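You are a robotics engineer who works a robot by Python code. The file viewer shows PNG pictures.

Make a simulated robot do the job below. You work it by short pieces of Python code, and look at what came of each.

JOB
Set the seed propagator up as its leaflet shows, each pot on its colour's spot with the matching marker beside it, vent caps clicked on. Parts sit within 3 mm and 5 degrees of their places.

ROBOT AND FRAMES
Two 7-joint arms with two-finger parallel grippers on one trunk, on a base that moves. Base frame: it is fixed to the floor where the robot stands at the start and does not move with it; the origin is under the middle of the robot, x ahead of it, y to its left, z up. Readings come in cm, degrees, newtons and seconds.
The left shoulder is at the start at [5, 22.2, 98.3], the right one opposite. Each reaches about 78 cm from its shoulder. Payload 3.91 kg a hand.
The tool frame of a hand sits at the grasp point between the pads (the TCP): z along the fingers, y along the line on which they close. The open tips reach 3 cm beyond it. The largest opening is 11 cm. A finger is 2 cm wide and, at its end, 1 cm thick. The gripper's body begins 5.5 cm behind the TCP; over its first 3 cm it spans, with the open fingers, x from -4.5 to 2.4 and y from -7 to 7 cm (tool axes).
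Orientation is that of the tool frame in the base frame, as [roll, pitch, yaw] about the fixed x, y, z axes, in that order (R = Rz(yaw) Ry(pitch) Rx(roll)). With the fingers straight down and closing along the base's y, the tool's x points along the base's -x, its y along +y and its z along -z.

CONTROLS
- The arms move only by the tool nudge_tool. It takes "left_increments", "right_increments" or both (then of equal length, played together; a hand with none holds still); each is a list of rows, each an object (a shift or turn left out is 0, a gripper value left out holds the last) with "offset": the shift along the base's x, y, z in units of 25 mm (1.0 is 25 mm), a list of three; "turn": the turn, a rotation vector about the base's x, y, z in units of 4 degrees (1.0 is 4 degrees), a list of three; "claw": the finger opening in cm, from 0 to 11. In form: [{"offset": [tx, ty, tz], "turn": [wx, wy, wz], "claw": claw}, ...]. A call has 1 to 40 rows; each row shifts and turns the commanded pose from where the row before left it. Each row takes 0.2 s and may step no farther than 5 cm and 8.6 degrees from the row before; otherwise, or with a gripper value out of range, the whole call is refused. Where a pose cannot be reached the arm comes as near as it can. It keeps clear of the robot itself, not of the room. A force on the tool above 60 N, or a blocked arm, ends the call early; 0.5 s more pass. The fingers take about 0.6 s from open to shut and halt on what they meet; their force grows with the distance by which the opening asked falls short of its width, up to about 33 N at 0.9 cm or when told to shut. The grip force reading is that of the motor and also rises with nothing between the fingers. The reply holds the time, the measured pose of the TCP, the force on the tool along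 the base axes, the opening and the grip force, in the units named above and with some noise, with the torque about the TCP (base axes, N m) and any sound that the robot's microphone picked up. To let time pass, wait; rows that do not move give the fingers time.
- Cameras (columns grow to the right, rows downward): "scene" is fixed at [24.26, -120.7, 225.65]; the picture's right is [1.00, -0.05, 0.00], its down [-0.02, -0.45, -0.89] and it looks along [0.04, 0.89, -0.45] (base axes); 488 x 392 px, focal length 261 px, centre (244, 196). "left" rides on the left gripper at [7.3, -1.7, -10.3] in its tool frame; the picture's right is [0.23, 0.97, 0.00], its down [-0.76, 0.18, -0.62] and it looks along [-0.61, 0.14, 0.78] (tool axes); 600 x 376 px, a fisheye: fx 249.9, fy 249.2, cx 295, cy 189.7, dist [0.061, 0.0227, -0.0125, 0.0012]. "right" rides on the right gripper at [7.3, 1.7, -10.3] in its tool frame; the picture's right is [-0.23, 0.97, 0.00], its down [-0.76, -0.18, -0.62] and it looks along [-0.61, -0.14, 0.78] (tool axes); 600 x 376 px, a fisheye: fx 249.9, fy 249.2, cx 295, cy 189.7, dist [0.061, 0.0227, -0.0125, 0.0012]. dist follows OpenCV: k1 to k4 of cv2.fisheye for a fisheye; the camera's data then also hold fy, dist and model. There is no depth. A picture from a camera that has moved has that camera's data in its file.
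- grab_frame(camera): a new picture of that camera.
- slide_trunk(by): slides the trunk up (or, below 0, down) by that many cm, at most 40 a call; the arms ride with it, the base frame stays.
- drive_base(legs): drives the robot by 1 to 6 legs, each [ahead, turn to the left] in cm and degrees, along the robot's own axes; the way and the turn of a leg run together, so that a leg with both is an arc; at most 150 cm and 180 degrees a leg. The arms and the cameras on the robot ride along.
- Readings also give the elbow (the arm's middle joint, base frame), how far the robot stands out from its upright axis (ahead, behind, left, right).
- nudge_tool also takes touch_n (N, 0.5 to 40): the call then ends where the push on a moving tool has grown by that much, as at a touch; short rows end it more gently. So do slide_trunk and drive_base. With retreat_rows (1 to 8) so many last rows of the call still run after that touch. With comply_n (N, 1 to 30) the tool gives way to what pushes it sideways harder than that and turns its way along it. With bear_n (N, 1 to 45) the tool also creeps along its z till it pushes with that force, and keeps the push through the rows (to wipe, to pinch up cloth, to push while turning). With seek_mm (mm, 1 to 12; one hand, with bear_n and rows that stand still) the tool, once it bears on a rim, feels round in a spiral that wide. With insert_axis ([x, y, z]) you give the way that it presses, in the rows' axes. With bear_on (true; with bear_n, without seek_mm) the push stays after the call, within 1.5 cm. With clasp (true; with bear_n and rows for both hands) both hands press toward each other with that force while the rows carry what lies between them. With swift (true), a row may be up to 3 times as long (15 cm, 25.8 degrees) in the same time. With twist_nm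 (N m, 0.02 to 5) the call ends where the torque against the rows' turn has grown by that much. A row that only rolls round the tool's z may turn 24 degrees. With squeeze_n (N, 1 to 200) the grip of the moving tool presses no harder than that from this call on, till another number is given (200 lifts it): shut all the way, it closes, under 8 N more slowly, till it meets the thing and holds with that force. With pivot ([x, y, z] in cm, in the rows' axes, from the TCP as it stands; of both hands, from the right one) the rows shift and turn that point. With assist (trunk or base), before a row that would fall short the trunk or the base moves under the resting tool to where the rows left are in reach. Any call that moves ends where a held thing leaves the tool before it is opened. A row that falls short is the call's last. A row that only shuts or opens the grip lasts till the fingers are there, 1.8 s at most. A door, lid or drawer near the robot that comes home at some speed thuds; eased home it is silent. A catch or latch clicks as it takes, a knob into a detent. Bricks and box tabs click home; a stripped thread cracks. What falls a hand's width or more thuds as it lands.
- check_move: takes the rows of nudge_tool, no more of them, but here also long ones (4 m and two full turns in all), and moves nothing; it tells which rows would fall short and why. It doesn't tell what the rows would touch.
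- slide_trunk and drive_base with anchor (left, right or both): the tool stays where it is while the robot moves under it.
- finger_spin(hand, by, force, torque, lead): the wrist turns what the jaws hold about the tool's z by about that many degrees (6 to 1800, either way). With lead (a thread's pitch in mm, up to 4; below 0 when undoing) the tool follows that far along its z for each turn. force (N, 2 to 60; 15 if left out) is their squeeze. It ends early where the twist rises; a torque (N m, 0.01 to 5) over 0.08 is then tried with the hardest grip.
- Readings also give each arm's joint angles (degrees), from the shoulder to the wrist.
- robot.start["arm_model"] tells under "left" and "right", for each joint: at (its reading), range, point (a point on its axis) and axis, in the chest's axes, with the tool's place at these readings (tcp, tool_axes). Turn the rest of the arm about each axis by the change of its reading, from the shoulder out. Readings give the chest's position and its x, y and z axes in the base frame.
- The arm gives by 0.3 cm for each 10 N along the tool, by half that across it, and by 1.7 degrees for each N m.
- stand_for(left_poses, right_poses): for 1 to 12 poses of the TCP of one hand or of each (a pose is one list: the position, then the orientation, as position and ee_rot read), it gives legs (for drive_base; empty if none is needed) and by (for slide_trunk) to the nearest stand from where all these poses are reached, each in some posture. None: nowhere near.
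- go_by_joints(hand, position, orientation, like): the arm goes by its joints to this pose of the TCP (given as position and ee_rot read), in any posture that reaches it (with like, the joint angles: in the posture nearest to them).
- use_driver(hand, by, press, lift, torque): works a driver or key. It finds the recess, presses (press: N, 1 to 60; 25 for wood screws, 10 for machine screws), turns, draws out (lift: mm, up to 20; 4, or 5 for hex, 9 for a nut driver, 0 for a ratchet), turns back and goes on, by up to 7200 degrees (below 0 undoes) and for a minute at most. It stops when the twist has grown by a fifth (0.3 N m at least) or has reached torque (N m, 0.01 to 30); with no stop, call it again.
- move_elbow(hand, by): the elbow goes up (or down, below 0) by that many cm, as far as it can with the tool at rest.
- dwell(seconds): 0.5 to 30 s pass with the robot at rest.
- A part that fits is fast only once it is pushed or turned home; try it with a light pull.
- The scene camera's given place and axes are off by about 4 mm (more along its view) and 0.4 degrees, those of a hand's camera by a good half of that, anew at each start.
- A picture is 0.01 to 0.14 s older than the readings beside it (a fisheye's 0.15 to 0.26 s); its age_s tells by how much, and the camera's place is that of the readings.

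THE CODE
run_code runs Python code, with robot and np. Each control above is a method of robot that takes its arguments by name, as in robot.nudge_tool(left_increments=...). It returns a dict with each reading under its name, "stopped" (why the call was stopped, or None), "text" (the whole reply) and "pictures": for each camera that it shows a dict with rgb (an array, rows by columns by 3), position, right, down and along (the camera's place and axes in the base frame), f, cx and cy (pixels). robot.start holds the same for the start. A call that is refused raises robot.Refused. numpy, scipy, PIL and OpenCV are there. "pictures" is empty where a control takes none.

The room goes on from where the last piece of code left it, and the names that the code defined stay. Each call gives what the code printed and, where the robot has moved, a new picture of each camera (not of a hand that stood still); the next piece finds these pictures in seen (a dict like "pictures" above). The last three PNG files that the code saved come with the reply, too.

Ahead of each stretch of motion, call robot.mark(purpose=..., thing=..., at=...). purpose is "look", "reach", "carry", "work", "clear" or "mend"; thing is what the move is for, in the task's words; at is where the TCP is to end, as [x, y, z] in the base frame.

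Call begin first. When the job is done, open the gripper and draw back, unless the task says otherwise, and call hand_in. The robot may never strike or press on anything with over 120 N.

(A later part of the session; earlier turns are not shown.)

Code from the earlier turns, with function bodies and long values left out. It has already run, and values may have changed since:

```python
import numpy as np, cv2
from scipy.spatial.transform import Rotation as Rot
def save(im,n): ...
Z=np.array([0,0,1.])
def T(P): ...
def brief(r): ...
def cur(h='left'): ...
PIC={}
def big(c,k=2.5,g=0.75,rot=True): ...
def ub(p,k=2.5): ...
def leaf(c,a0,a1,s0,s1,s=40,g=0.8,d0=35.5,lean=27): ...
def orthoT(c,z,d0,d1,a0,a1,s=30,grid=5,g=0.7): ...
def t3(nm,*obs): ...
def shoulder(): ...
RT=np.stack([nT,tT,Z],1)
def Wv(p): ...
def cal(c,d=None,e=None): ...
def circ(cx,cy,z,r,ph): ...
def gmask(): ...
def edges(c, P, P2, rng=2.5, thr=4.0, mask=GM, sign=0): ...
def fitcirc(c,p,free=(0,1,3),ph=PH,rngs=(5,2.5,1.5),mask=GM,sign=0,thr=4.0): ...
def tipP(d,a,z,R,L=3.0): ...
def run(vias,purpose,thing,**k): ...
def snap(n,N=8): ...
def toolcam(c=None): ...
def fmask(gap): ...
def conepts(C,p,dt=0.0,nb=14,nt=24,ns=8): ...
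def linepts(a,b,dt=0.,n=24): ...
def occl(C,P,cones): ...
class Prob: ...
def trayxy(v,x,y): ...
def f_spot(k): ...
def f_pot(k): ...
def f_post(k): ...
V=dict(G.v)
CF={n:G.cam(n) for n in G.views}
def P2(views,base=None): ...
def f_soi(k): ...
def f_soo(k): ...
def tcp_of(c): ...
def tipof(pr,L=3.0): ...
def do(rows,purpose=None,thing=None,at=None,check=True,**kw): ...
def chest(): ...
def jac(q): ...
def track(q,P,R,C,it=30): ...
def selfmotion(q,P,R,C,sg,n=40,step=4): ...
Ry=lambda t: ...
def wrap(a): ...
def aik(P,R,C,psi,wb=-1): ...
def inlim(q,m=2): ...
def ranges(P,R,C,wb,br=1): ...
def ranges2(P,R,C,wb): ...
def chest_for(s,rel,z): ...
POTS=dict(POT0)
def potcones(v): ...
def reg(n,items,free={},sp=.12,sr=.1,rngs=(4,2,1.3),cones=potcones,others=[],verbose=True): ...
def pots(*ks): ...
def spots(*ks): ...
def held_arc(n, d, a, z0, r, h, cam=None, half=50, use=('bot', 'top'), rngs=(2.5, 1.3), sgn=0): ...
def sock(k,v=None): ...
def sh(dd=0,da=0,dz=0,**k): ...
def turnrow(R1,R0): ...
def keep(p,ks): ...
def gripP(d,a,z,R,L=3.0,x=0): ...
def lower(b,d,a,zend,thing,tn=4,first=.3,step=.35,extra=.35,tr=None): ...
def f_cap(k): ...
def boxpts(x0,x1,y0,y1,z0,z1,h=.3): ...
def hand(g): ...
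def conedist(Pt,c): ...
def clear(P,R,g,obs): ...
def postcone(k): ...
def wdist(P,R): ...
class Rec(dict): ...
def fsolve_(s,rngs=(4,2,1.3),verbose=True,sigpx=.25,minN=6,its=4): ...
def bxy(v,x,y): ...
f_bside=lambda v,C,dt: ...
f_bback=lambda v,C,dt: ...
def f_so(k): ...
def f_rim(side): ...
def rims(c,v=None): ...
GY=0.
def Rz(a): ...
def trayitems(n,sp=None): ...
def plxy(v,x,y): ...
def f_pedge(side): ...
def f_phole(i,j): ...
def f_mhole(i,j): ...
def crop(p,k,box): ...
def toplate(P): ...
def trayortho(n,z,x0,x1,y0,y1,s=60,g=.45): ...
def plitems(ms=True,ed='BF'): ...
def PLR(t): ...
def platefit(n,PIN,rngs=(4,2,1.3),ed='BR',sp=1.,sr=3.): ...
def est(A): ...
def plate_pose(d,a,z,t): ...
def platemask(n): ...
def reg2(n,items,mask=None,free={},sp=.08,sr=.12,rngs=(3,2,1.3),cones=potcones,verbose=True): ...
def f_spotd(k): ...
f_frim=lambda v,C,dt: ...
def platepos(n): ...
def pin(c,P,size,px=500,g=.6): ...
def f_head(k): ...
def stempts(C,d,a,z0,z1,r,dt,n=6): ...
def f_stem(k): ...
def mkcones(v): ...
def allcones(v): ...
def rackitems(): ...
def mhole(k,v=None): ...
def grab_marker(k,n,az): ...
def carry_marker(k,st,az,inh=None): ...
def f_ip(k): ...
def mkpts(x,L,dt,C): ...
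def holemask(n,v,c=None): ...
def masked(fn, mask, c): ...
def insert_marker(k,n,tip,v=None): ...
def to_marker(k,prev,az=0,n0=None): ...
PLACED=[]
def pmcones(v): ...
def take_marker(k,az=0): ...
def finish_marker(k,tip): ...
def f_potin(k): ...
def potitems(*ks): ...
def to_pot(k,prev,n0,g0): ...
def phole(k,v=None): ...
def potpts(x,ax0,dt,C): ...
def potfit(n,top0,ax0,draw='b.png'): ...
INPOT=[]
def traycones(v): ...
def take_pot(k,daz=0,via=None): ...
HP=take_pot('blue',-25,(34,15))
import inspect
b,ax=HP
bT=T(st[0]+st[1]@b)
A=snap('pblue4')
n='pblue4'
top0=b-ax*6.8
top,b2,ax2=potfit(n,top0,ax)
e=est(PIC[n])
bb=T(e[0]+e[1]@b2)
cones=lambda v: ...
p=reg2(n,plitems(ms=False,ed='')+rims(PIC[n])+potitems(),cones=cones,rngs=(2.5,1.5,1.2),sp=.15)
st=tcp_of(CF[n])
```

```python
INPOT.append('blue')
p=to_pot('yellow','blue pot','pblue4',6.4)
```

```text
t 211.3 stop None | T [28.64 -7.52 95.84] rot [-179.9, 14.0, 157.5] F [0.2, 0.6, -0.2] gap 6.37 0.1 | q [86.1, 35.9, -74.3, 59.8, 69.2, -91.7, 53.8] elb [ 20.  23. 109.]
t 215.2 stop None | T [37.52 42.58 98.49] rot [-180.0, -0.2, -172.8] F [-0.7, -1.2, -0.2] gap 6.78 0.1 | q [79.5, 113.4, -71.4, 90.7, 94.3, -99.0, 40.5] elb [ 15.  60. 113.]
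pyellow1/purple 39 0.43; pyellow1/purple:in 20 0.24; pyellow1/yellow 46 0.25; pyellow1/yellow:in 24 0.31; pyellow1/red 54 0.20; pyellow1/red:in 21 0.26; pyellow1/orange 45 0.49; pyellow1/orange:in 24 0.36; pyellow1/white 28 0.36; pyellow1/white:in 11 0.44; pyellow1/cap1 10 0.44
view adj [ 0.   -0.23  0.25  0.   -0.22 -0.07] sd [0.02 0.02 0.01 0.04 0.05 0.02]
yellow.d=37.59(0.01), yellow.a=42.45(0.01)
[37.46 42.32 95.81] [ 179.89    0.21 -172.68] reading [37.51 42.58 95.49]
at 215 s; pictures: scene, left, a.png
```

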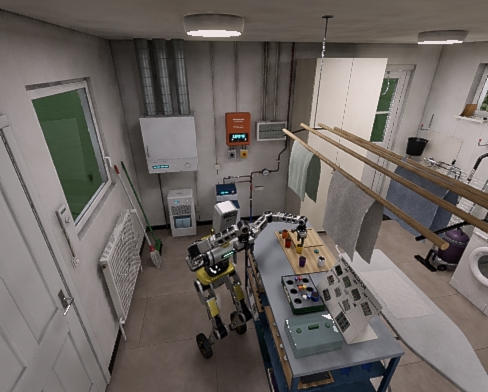

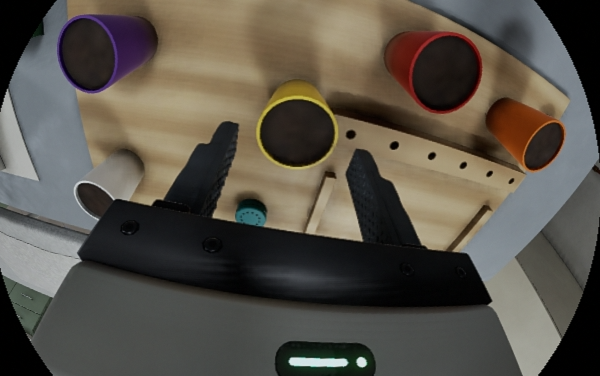

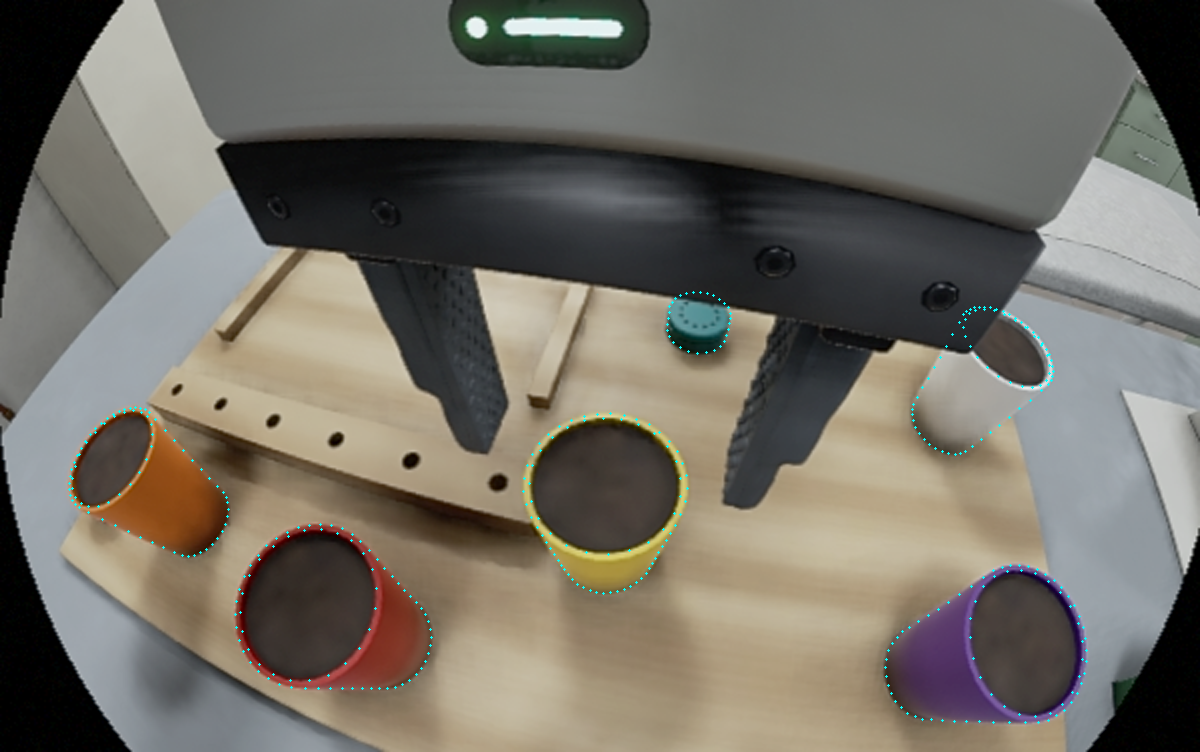

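```python
HP=take_pot('yellow')
```

```text
t 217.7 stop None | T [37.78 42.73 94.5 ] rot [179.9, -0.4, -172.5] F [0.1, -0.4, 0.4] gap 5.41 12.7 | q [78.6, 114.0, -78.4, 91.4, 94.8, -91.3, 40.5] elb [ 14.  60. 113.]
pot top [ 0.13 -0.02  0.75] from [0.  0.  1.3] lean [1.67 0.74] bottom [ 0.18 -0.23  7.54] 71
t 222.0 stop None | T [29.19  0.53 99.45] rot [-179.8, -0.2, -172.2] F [0.4, 0.0, -0.9] gap 5.41 11.7 | q [92.4, 46.6, -77.6, 65.1, 85.6, -103.3, 80.7] elb [ 22.  28. 112.]
pot top [ 0.15 -0.02  0.73] from [ 0.13 -0.02  0.75] lean [0.13 0.  ] bottom [ 0.19 -0.25  7.52] 72
pyellow3/h11 21 0.46; pyellow3/h10 9 0.53; pyellow3/h-11 7 0.62; pyellow3/rimL 19 0.16; pyellow3/rimR 13 0.15; pyellow3/purple 54 0.08; pyellow3/purple:in 19 0.71; pyellow3/red 36 0.14; pyellow3/red:in 8 0.58
view adj [-0.06 -0.16  0.07  0.02  0.12  0.03] sd [0.03 0.02 0.01 0.03 0.07 0.03]

bottom [28.9   0.24 91.87] hole [28.95  0.27] axis [-0.01  -0.037 -0.999]
at 222 s; pictures: scene, left, b.png, a.png
```

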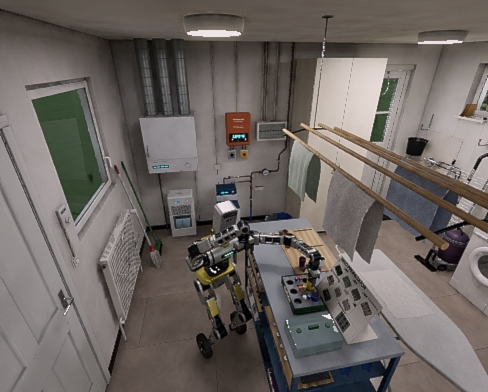

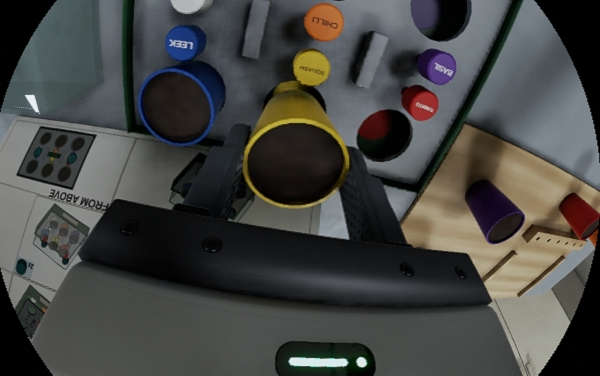

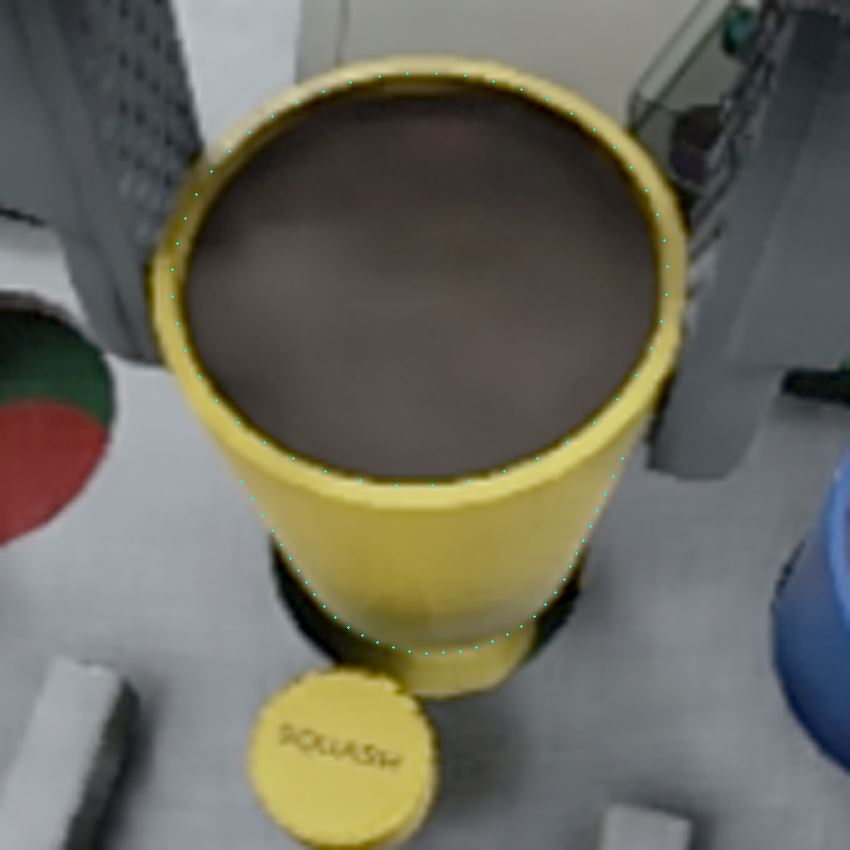

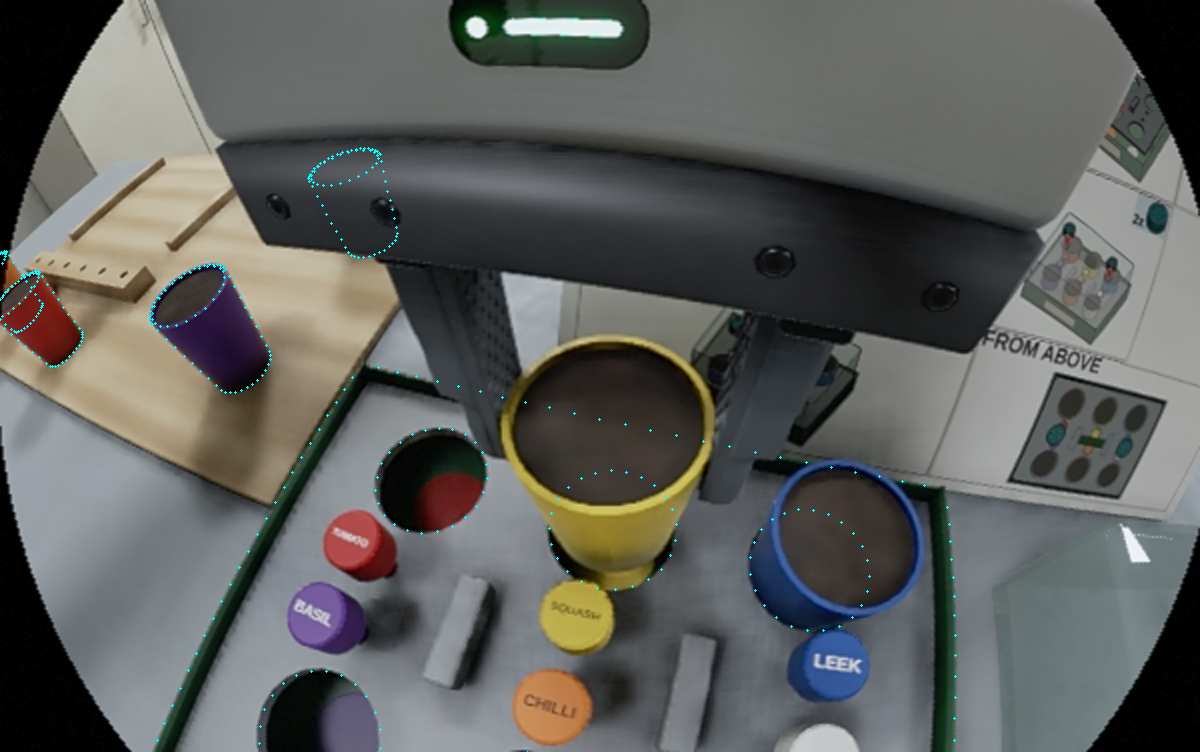

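```python
print(GY)
for n in globals().copy():
    if n.lower().startswith(('fing','hand','grip')): print(n, type(globals()[n]))
```

```text
0.0
gripP <class 'function'>
hand <class 'function'>
at 222 s; pictures: none, as the robot has not moved
```

```python
def finish_pot(k,HP):
    b,ax=HP; st=tcp_of(CF['p%s3'%k]); a=st[1]@ax
    rv=np.cross(a,-Z); Rc=Rot.from_rotvec(rv*.8).as_matrix(); R2=Rc@st[1]
    bT=T(st[0]+R2@b); d,al=phole(k); print('bottom after turn',np.round(bT,2),'turn',np.round(np.degrees(rv*.8),2))
    r=lower(bT,d,al,V['tr.z'],k+' pot',tn=4,step=.45,extra=.45,tr=turnrow(R2,st[1]))
    n='p%s4'%k; A=snap(n); top,b2,ax2=potfit(n,b-ax*6.8,ax,None); e=est(A); bb=T(e[0]+e[1]@b2)
    cones=lambda v:{**traycones(v),'held':(bb[0],bb[1],bb[2],2.2,bb[2]+6.8,2.8)}
    p=reg2(n,plitems(ms=False,ed='')+rims(A)+potitems(),cones=cones,rngs=(2.5,1.5,1.2),sp=.15); save(p.draw(n,2),'a.png')
    st=tcp_of(CF[n]); print('top',np.round(T(st[0]+st[1]@top),2),'hole',np.round(phole(k),2),'axis',np.round((st[1]@ax2)@RT,3))
finish_pot('yellow',HP)
```

```text
bottom after turn [28.96  0.47 91.86] turn [ 1.75 -0.21  0.  ]
t 225.0 stop stopped in row 12 (left hand): the force on the tool changed by as much as was asked; the commanded pose now lies on the row's line, as far along as the tool got | T [29.24  0.34 95.37] rot [178.6, 0.3, -172.8] F [0.6, -0.6, -0.1] gap 5.41 11.9 | q [88.9, 46.1, -80.2, 64.8, 84.9, -99.3, 80.3] elb [ 23.  28. 110.]
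["stopped in row 12 (left hand): the force on the tool changed by as much as was asked; the commanded pose now lies on the row's line, as far along as the tool got"]
pot top [ 0.15 -0.02  0.71] from [ 0.15 -0.02  0.72] lean [-0.49  0.47] bottom [ 0.25 -0.19  7.5 ] 53
pyellow4/h11 18 0.52; pyellow4/h-11 7 0.70; pyellow4/rimL 21 0.13; pyellow4/rimR 13 0.26; pyellow4/purple 53 0.13; pyellow4/purple:in 20 0.51; pyellow4/red 23 0.12
view adj [ 0.05 -0.03 -0.09  0.06  0.05 -0.03] sd [0.03 0.02 0.01 0.03 0.07 0.03]

top [28.98  0.27 94.46] hole [28.95  0.27] axis [-0.01   0.003 -1.   ]
at 225 s; pictures: scene, left, a.png
```

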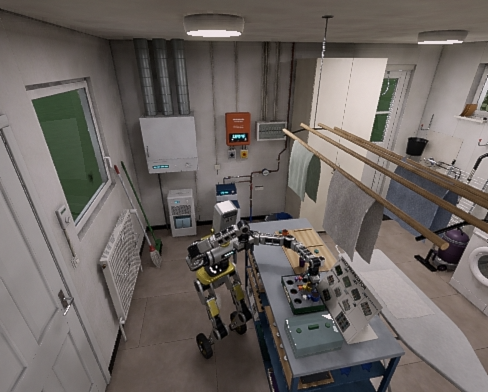

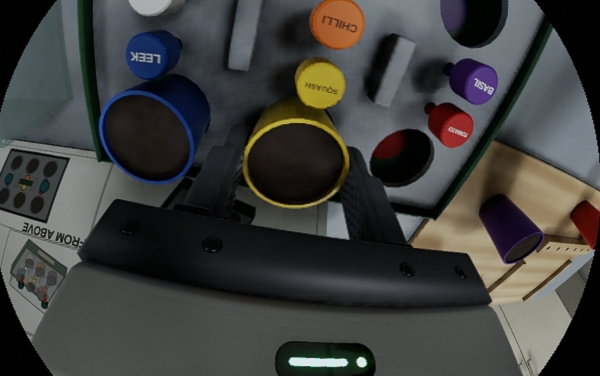

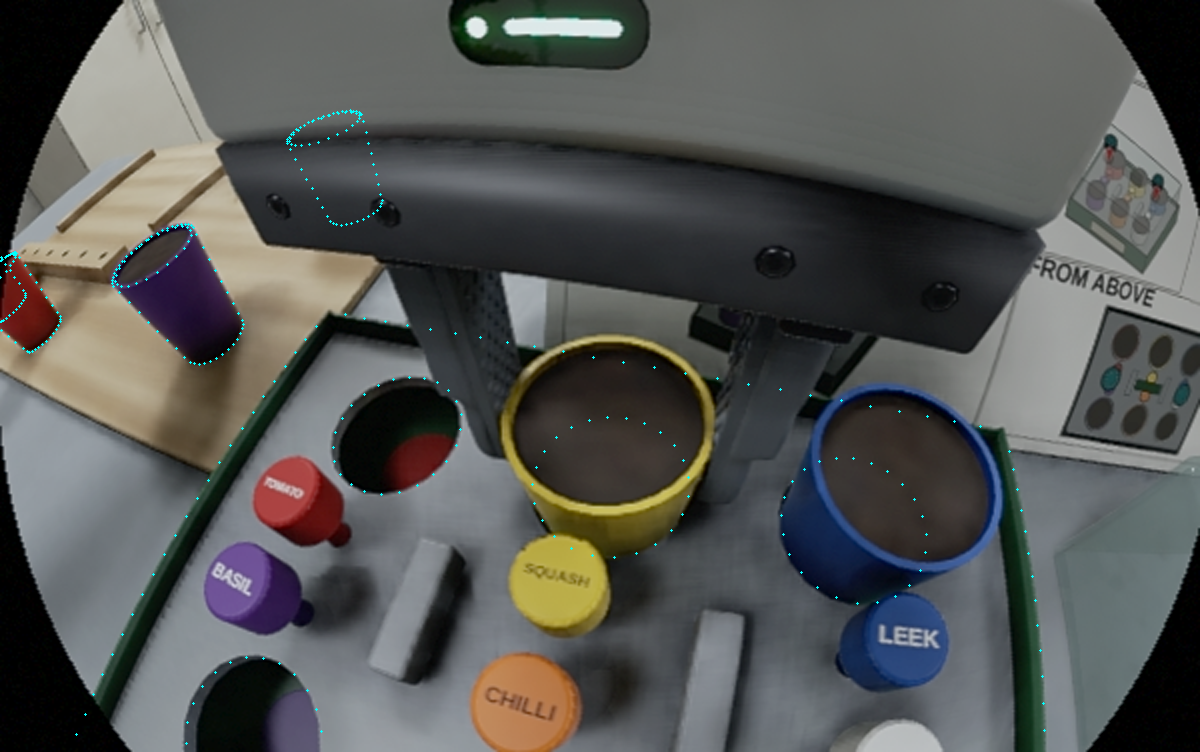

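```python
INPOT.append('yellow')
p=to_pot('red','yellow pot','pyellow4',6.1)
```

```text
t 225.8 stop None | T [29.09  0.24 95.36] rot [178.6, 0.3, -172.8] F [0.2, -0.1, 0.1] gap 6.08 0.1 | q [88.9, 46.0, -80.2, 64.7, 84.9, -99.3, 80.3] elb [ 23.  27. 111.]
t 229.8 stop None | T [30.6  50.7  98.51] rot [179.8, 0.2, -172.3] F [-0.4, 0.5, 0.6] gap 6.79 0.1 | q [79.6, 134.3, -75.3, 104.9, 98.6, -94.9, 34.4] elb [  6.  65. 115.]
pred1/purple 43 0.43; pred1/purple:in 21 0.22; pred1/red 54 0.18; pred1/red:in 24 0.31; pred1/orange 32 0.38; pred1/orange:in 24 0.22; pred1/white 48 0.34; pred1/white:in 24 0.47
view adj [-0.16 -0.01  0.2  -0.02 -0.29 -0.1 ] sd [0.02 0.04 0.01 0.05 0.05 0.03]
red.d=30.80(0.01), red.a=50.83(0.02)
[30.56 50.69 95.71] [ 179.88    0.55 -172.38] reading [30.61 50.71 95.51]
at 230 s; pictures: scene, left, a.png
```

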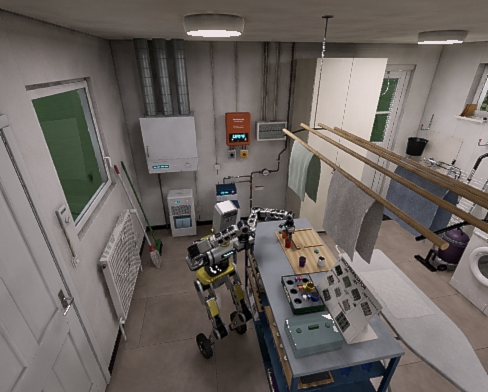

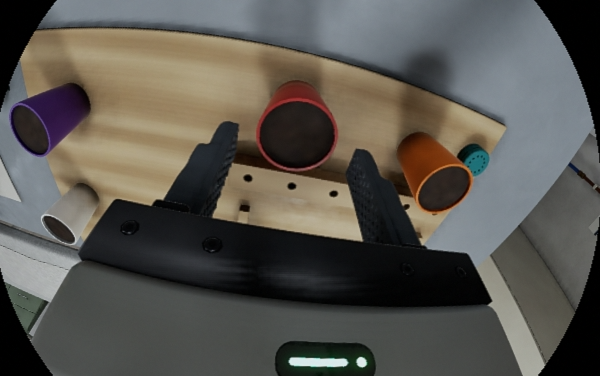

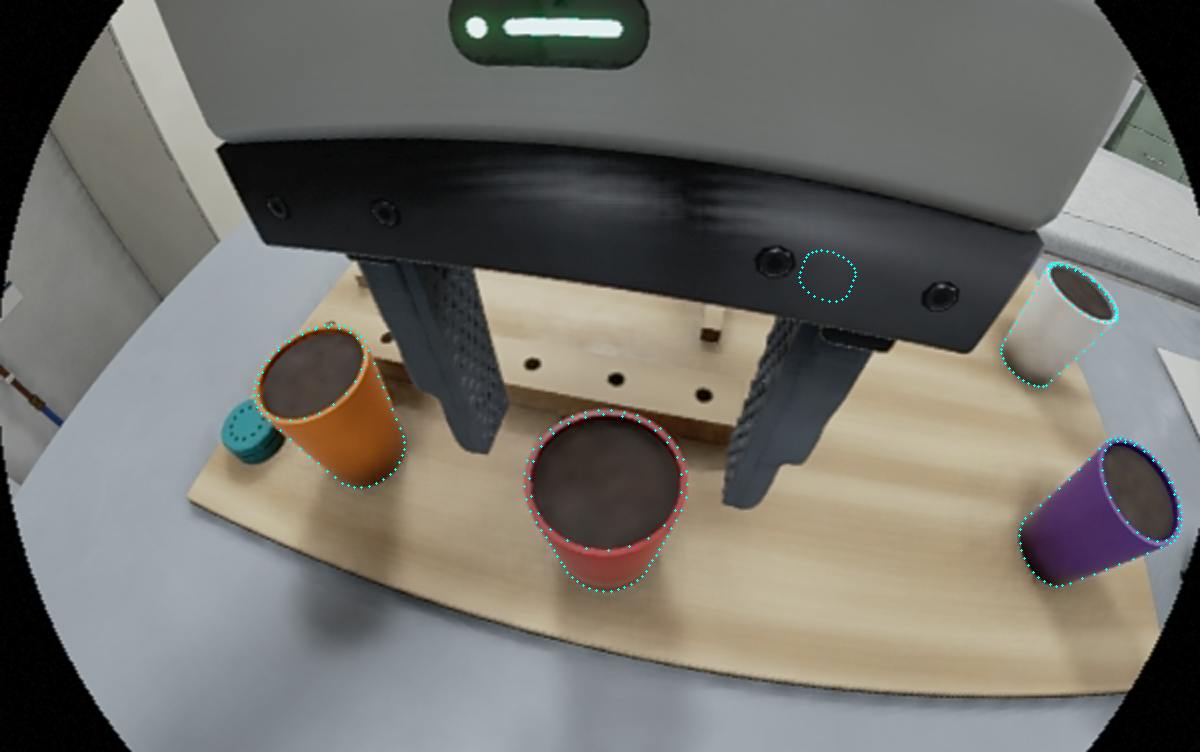

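```python
src=inspect.getsource(take_pot).replace("L=1.3)","L=1.65)")
exec(src); SRC_take=src
HP=take_pot('red')
```

```text
t 232.2 stop None | T [31.   51.03 95.13] rot [-179.7, -0.3, -172.3] F [-0.6, -0.5, -0.4] gap 5.35 12.6 | q [80.6, 134.0, -82.0, 104.6, 96.9, -89.7, 33.6] elb [  6.  65. 114.]
pot top [ 0.08 -0.01  1.28] from [0.  0.  1.3] lean [1.35 0.78] bottom [ 0.14 -0.14  8.08] 72
t 237.0 stop None | T [29.43  8.28 99.87] rot [179.7, -0.1, -172.9] F [-0.5, -0.5, -0.3] gap 5.35 12.9 | q [90.9, 61.7, -75.6, 82.9, 88.5, -105.4, 83.2] elb [ 24.  35. 112.]
pot top [ 0.08 -0.01  1.28] from [ 0.08 -0.01  1.28] lean [ 0.04 -0.05] bottom [ 0.13 -0.15  8.08] 72
pred3/h11 10 0.19; pred3/rimB 6 0.35; pred3/rimL 14 0.21; pred3/rimR 7 0.03; pred3/purple 52 0.21; pred3/purple:in 17 0.92; pred3/orange 33 0.17; pred3/orange:in 8 0.75
view adj [-0.04 -0.11 -0.07  0.09  0.01  0.04] sd [0.03 0.01 0.02 0.02 0.09 0.03]

bottom [29.21  8.14 91.76] hole [29.1   8.27] axis [-0.006 -0.014 -1.   ]
at 237 s; pictures: scene, left, b.png, a.png
```

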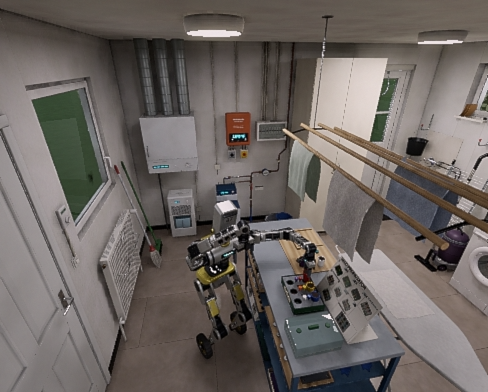

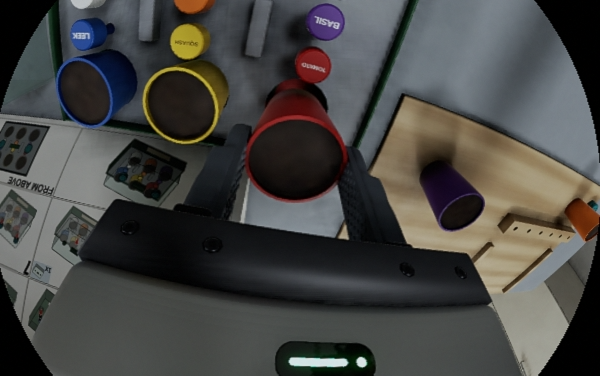

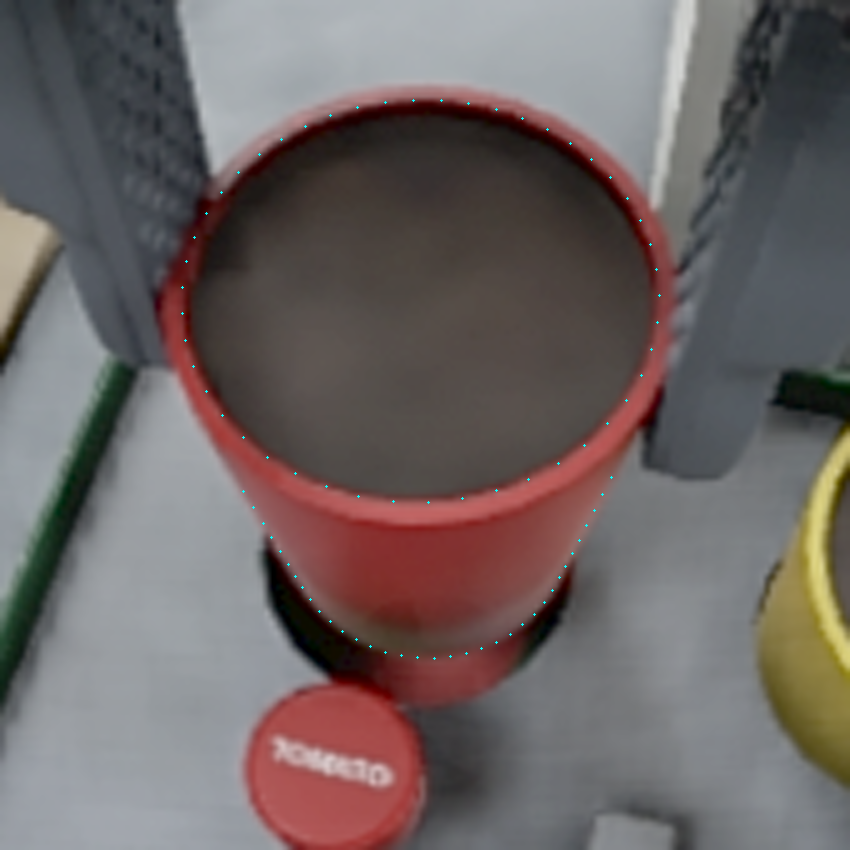

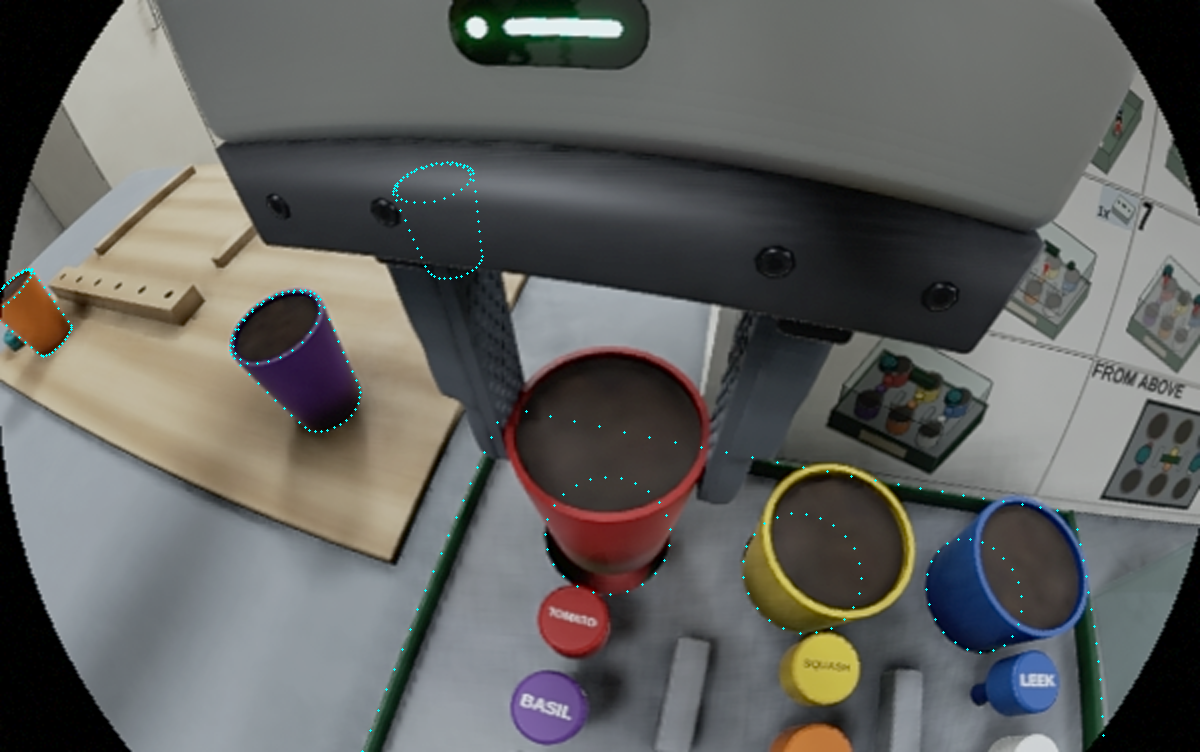

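```python
finish_pot('red',HP)
```

```text
bottom after turn [29.25  8.23 91.76] turn [ 0.66 -0.17  0.  ]
t 239.8 stop stopped in row 11 (left hand): the force on the tool changed by as much as was asked; the commanded pose now lies on the row's line, as far along as the tool got | T [29.25  8.45 95.86] rot [179.3, 0.1, -172.8] F [-0.1, -0.4, -0.1] gap 5.35 12.6 | q [85.9, 62.9, -76.4, 85.0, 87.0, -100.5, 83.7] elb [ 24.  36. 110.]
["stopped in row 11 (left hand): the force on the tool changed by as much as was asked; the commanded pose now lies on the row's line, as far along as the tool got"]
pot top [ 0.08 -0.01  1.29] from [ 0.08 -0.01  1.28] lean [0.25 0.12] bottom [ 0.14 -0.18  8.08] 50
pred4/rimL 12 0.14; pred4/purple 41 0.12; pred4/purple:in 12 0.73; pred4/orange 21 0.14
view adj [-0.01 -0.09 -0.03  0.26 -0.05 -0.01] sd [0.04 0.02 0.05 0.05 0.1  0.05]

top [29.16  8.47 94.31] hole [29.1   8.27] axis [-0.006 -0.008 -1.   ]
at 240 s; pictures: scene, left, a.png
```

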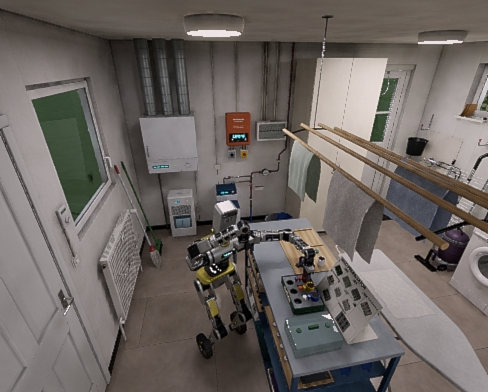

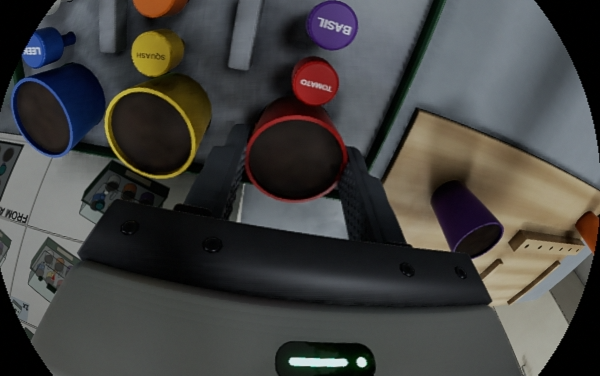

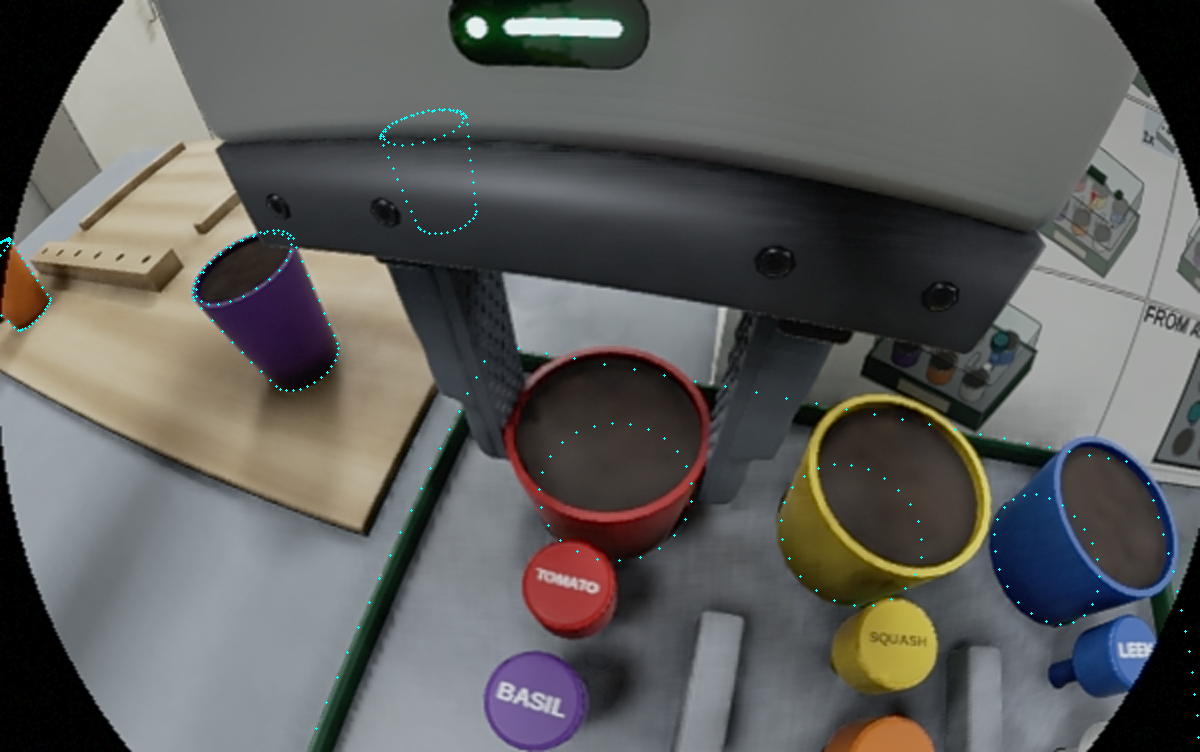

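```python
INPOT.append('red')
SRC_take=SRC_take.replace("zc=95.8","zc=96.6"); exec(SRC_take)
p=to_pot('white','red pot','pred4',6.1)
```

```text
t 240.3 stop None | T [29.26  8.46 95.85] rot [179.2, 0.1, -172.8] F [-0.9, 0.5, -0.3] gap 6.14 0.1 | q [85.9, 62.9, -76.4, 85.0, 87.0, -100.5, 83.7] elb [ 24.  36. 110.]
t 243.0 stop None | T [48.   24.57 98.61] rot [179.7, 0.2, -172.4] F [0.7, 0.7, 0.9] gap 6.82 0.1 | q [90.2, 69.6, -71.5, 45.7, 76.5, -103.4, 37.0] elb [ 24.  40. 112.]
pwhite1/white 48 0.18; pwhite1/white:in 24 0.45; pwhite1/cap1 30 0.13
view adj [-0.11 -0.    0.21  0.08 -0.02  0.08] sd [0.05 0.05 0.03 0.08 0.09 0.11]
white.d=48.26(0.03), white.a=24.73(0.03)
[47.94 24.51 95.73] [ 179.61    0.2  -172.27] reading [48.01 24.58 95.61]
at 243 s; pictures: scene, left, a.png
```

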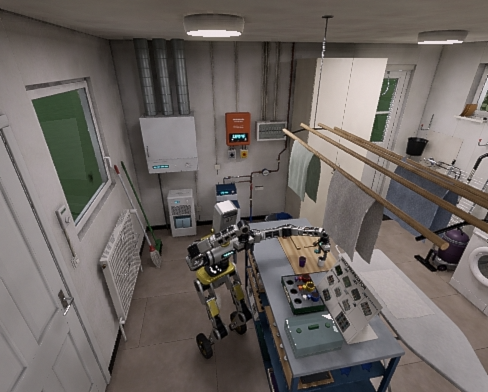

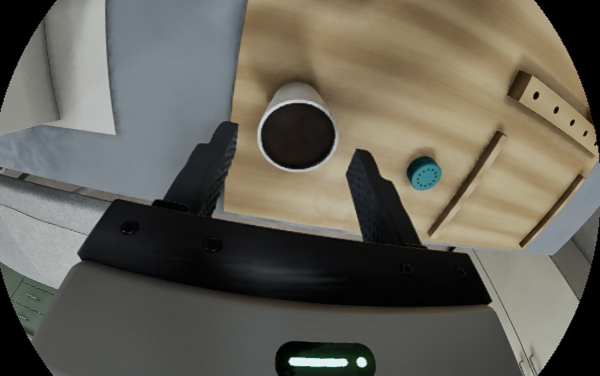

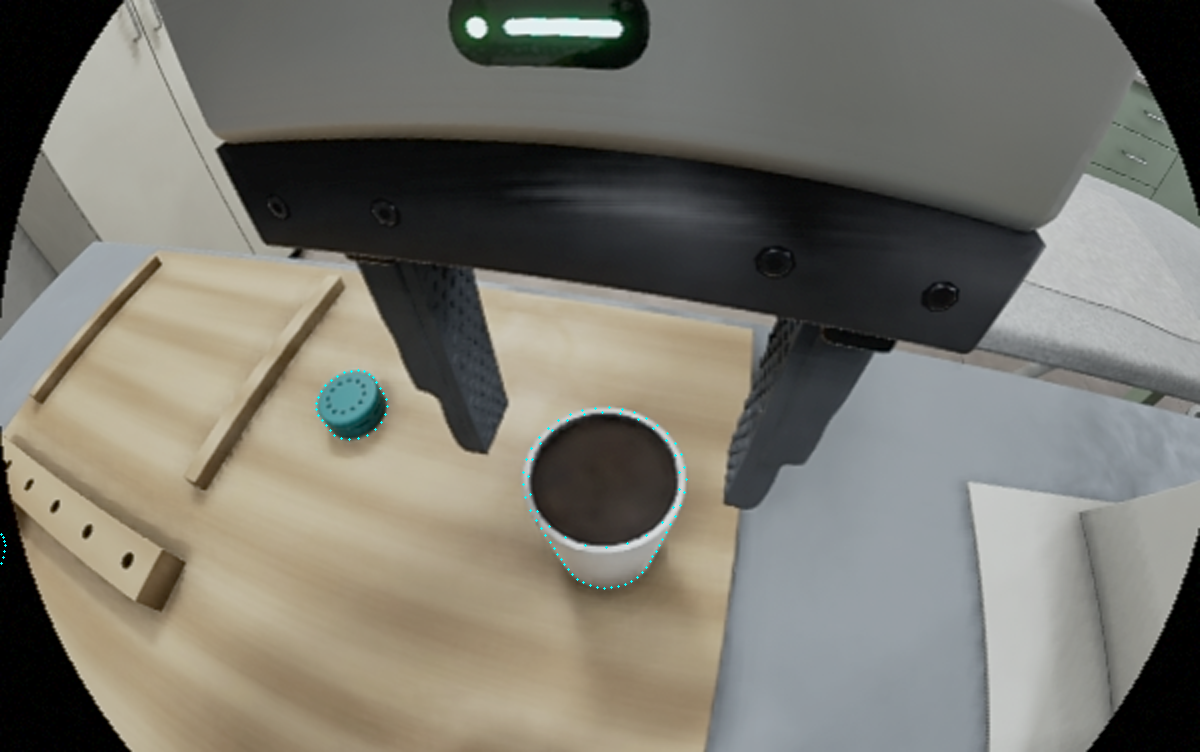

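```python
HP=take_pot('white',via=(34,15))
```

```text
t 245.5 stop None | T [48.42 24.69 95.17] rot [-179.8, -0.3, -172.6] F [-0.7, -0.2, -0.4] gap 5.34 11.6 | q [84.7, 70.2, -72.2, 45.1, 79.9, -97.9, 36.2] elb [ 24.  40. 111.]
pot top [ 0.14 -0.02  1.41] from [0.  0.  1.3] lean [0.17 0.55] bottom [ 0.17 -0.02  8.2 ] 71
t 250.0 stop None | T [17.89 -7.56 99.85] rot [-180.0, 0.1, -172.6] F [-1.1, -0.4, -0.9] gap 5.34 11.5 | q [95.3, 30.9, -83.0, 64.2, 89.8, -100.8, 95.8] elb [ 19.  21. 114.]
pot top [ 0.15 -0.01  1.38] from [ 0.14 -0.02  1.41] lean [0.11 0.3 ] bottom [ 0.21 -0.03  8.17] 71
pwhite3/h-11 24 0.15; pwhite3/h-10 23 0.17; pwhite3/h-1-1 9 0.40; pwhite3/rimL 19 0.54; pwhite3/rimR 9 0.08; pwhite3/purple 31 0.17; pwhite3/purple:in 9 0.48; pwhite3/orange 42 0.23; pwhite3/orange:in 15 0.67
view adj [ 0.08 -0.09 -0.04  0.07 -0.06  0.2 ] sd [0.03 0.01 0.02 0.03 0.08 0.03]

bottom [17.67 -7.64 91.64] hole [17.6  -7.52] axis [-0.004 -0.001 -1.   ]
at 250 s; pictures: scene, left, b.png, a.png
```

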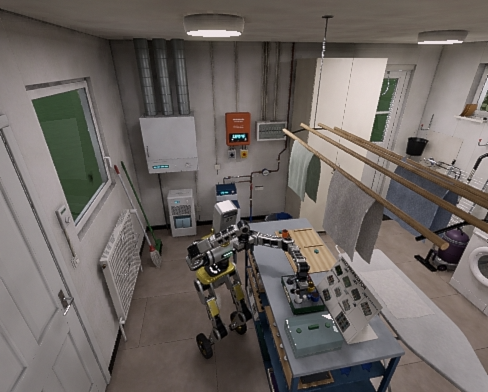

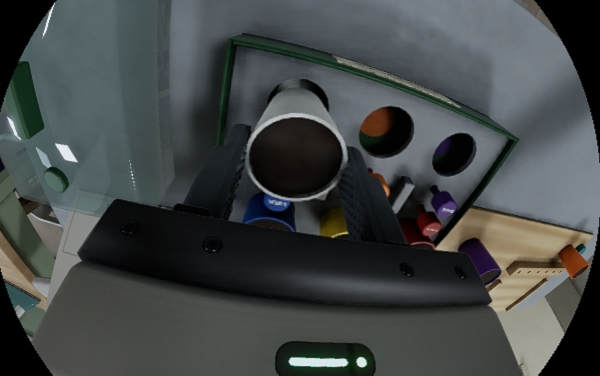

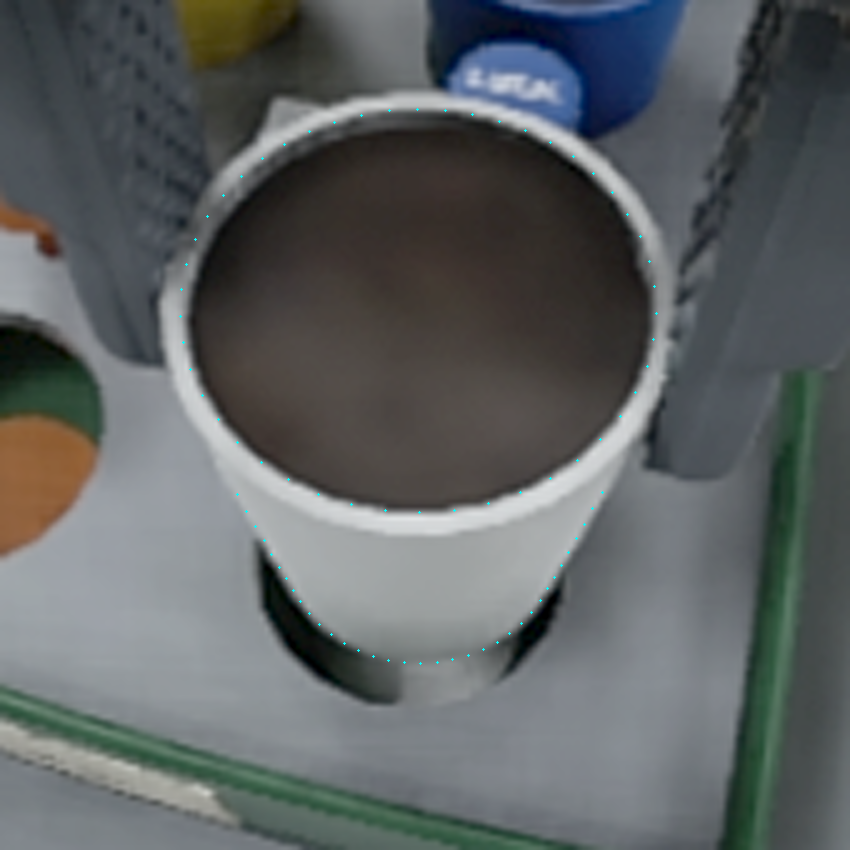

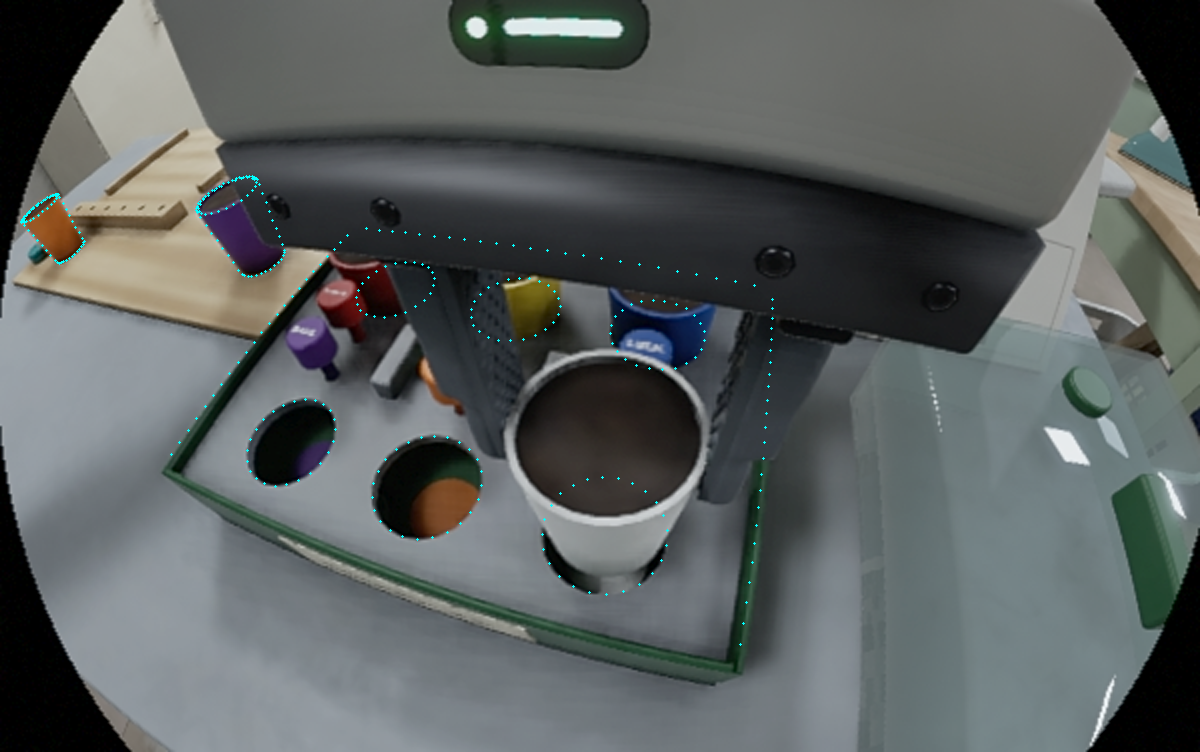

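```python
finish_pot('white',HP)
```

```text
bottom after turn [17.69 -7.64 91.64] turn [ 0.07 -0.18  0.  ]
t 252.9 stop stopped in row 11 (left hand): the force on the tool changed by as much as was asked; the commanded pose now lies on the row's line, as far along as the tool got | T [17.71 -7.33 95.97] rot [-180.0, 0.1, -172.6] F [0.0, -0.3, 0.6] gap 5.34 11.6 | q [90.9, 32.2, -83.2, 66.9, 87.7, -97.0, 96.8] elb [ 19.  21. 112.]
["stopped in row 11 (left hand): the force on the tool changed by as much as was asked; the commanded pose now lies on the row's line, as far along as the tool got"]
pot top [ 0.16 -0.01  1.36] from [ 0.15 -0.01  1.38] lean [0.29 0.49] bottom [ 0.28 -0.06  8.16] 59
pwhite4/h-11 24 0.14; pwhite4/h-10 18 0.09; pwhite4/rimL 14 0.59; pwhite4/rimR 7 0.04; pwhite4/purple 27 0.17; pwhite4/purple:in 12 0.63; pwhite4/orange 23 0.15
view adj [ 0.08 -0.02 -0.05  0.08  0.06  0.07] sd [0.03 0.01 0.02 0.03 0.09 0.03]

top [17.61 -7.49 94.42] hole [17.6  -7.52] axis [-0.015 -0.005 -1.   ]
at 253 s; pictures: scene, left, a.png
```

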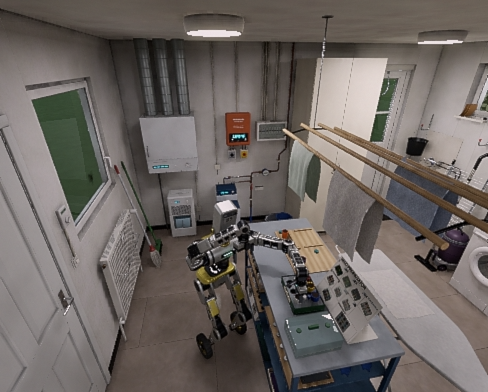

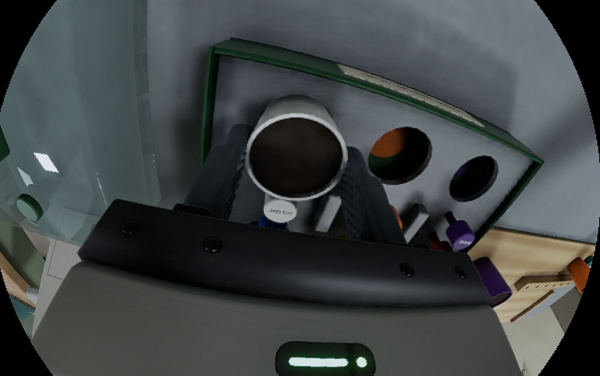

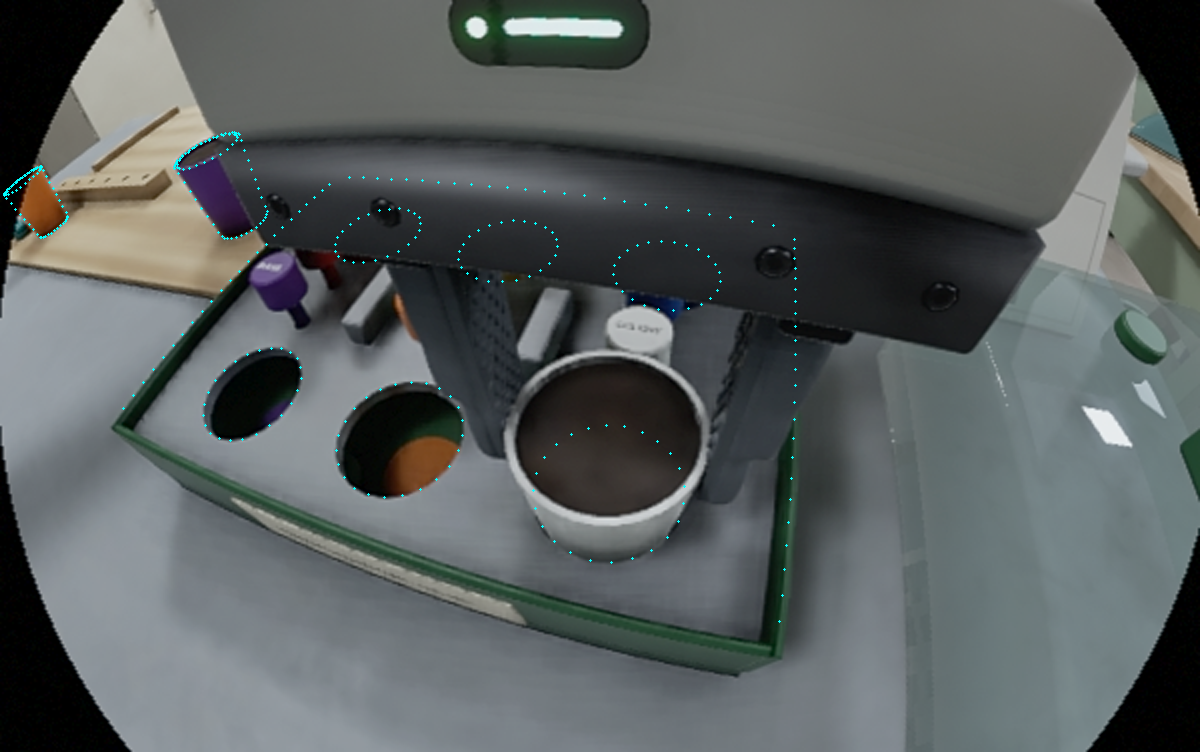

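```python
INPOT.append('white')
p=to_pot('orange','white pot','pwhite4',6.3)
```

```text
t 253.6 stop None | T [17.7  -7.33 95.97] rot [-180.0, 0.1, -172.6] F [0.6, 0.2, -0.2] gap 6.26 0.2 | q [90.9, 32.3, -83.2, 67.0, 87.7, -97.0, 96.8] elb [ 19.  21. 112.]
t 258.8 stop None | T [32.54 64.33 98.79] rot [-179.8, 0.1, -172.3] F [-0.3, 0.1, 0.7] gap 6.75 0.0 | q [80.1, 138.3, -78.9, 82.0, 96.9, -95.3, 7.4] elb [  4.  66. 115.]
porange1/orange 46 0.45; porange1/orange:in 24 0.09; porange1/cap1 16 0.05
view adj [ 0.03 -0.   -0.06 -0.08 -0.1   0.02] sd [0.06 0.06 0.03 0.08 0.08 0.09]
orange.d=32.48(0.06), orange.a=64.20(0.05)
[32.57 64.23 95.47] [-1.7974e+02  1.2000e-01 -1.7231e+02] reading [32.54 64.32 95.79]
at 259 s; pictures: scene, left, a.png
```

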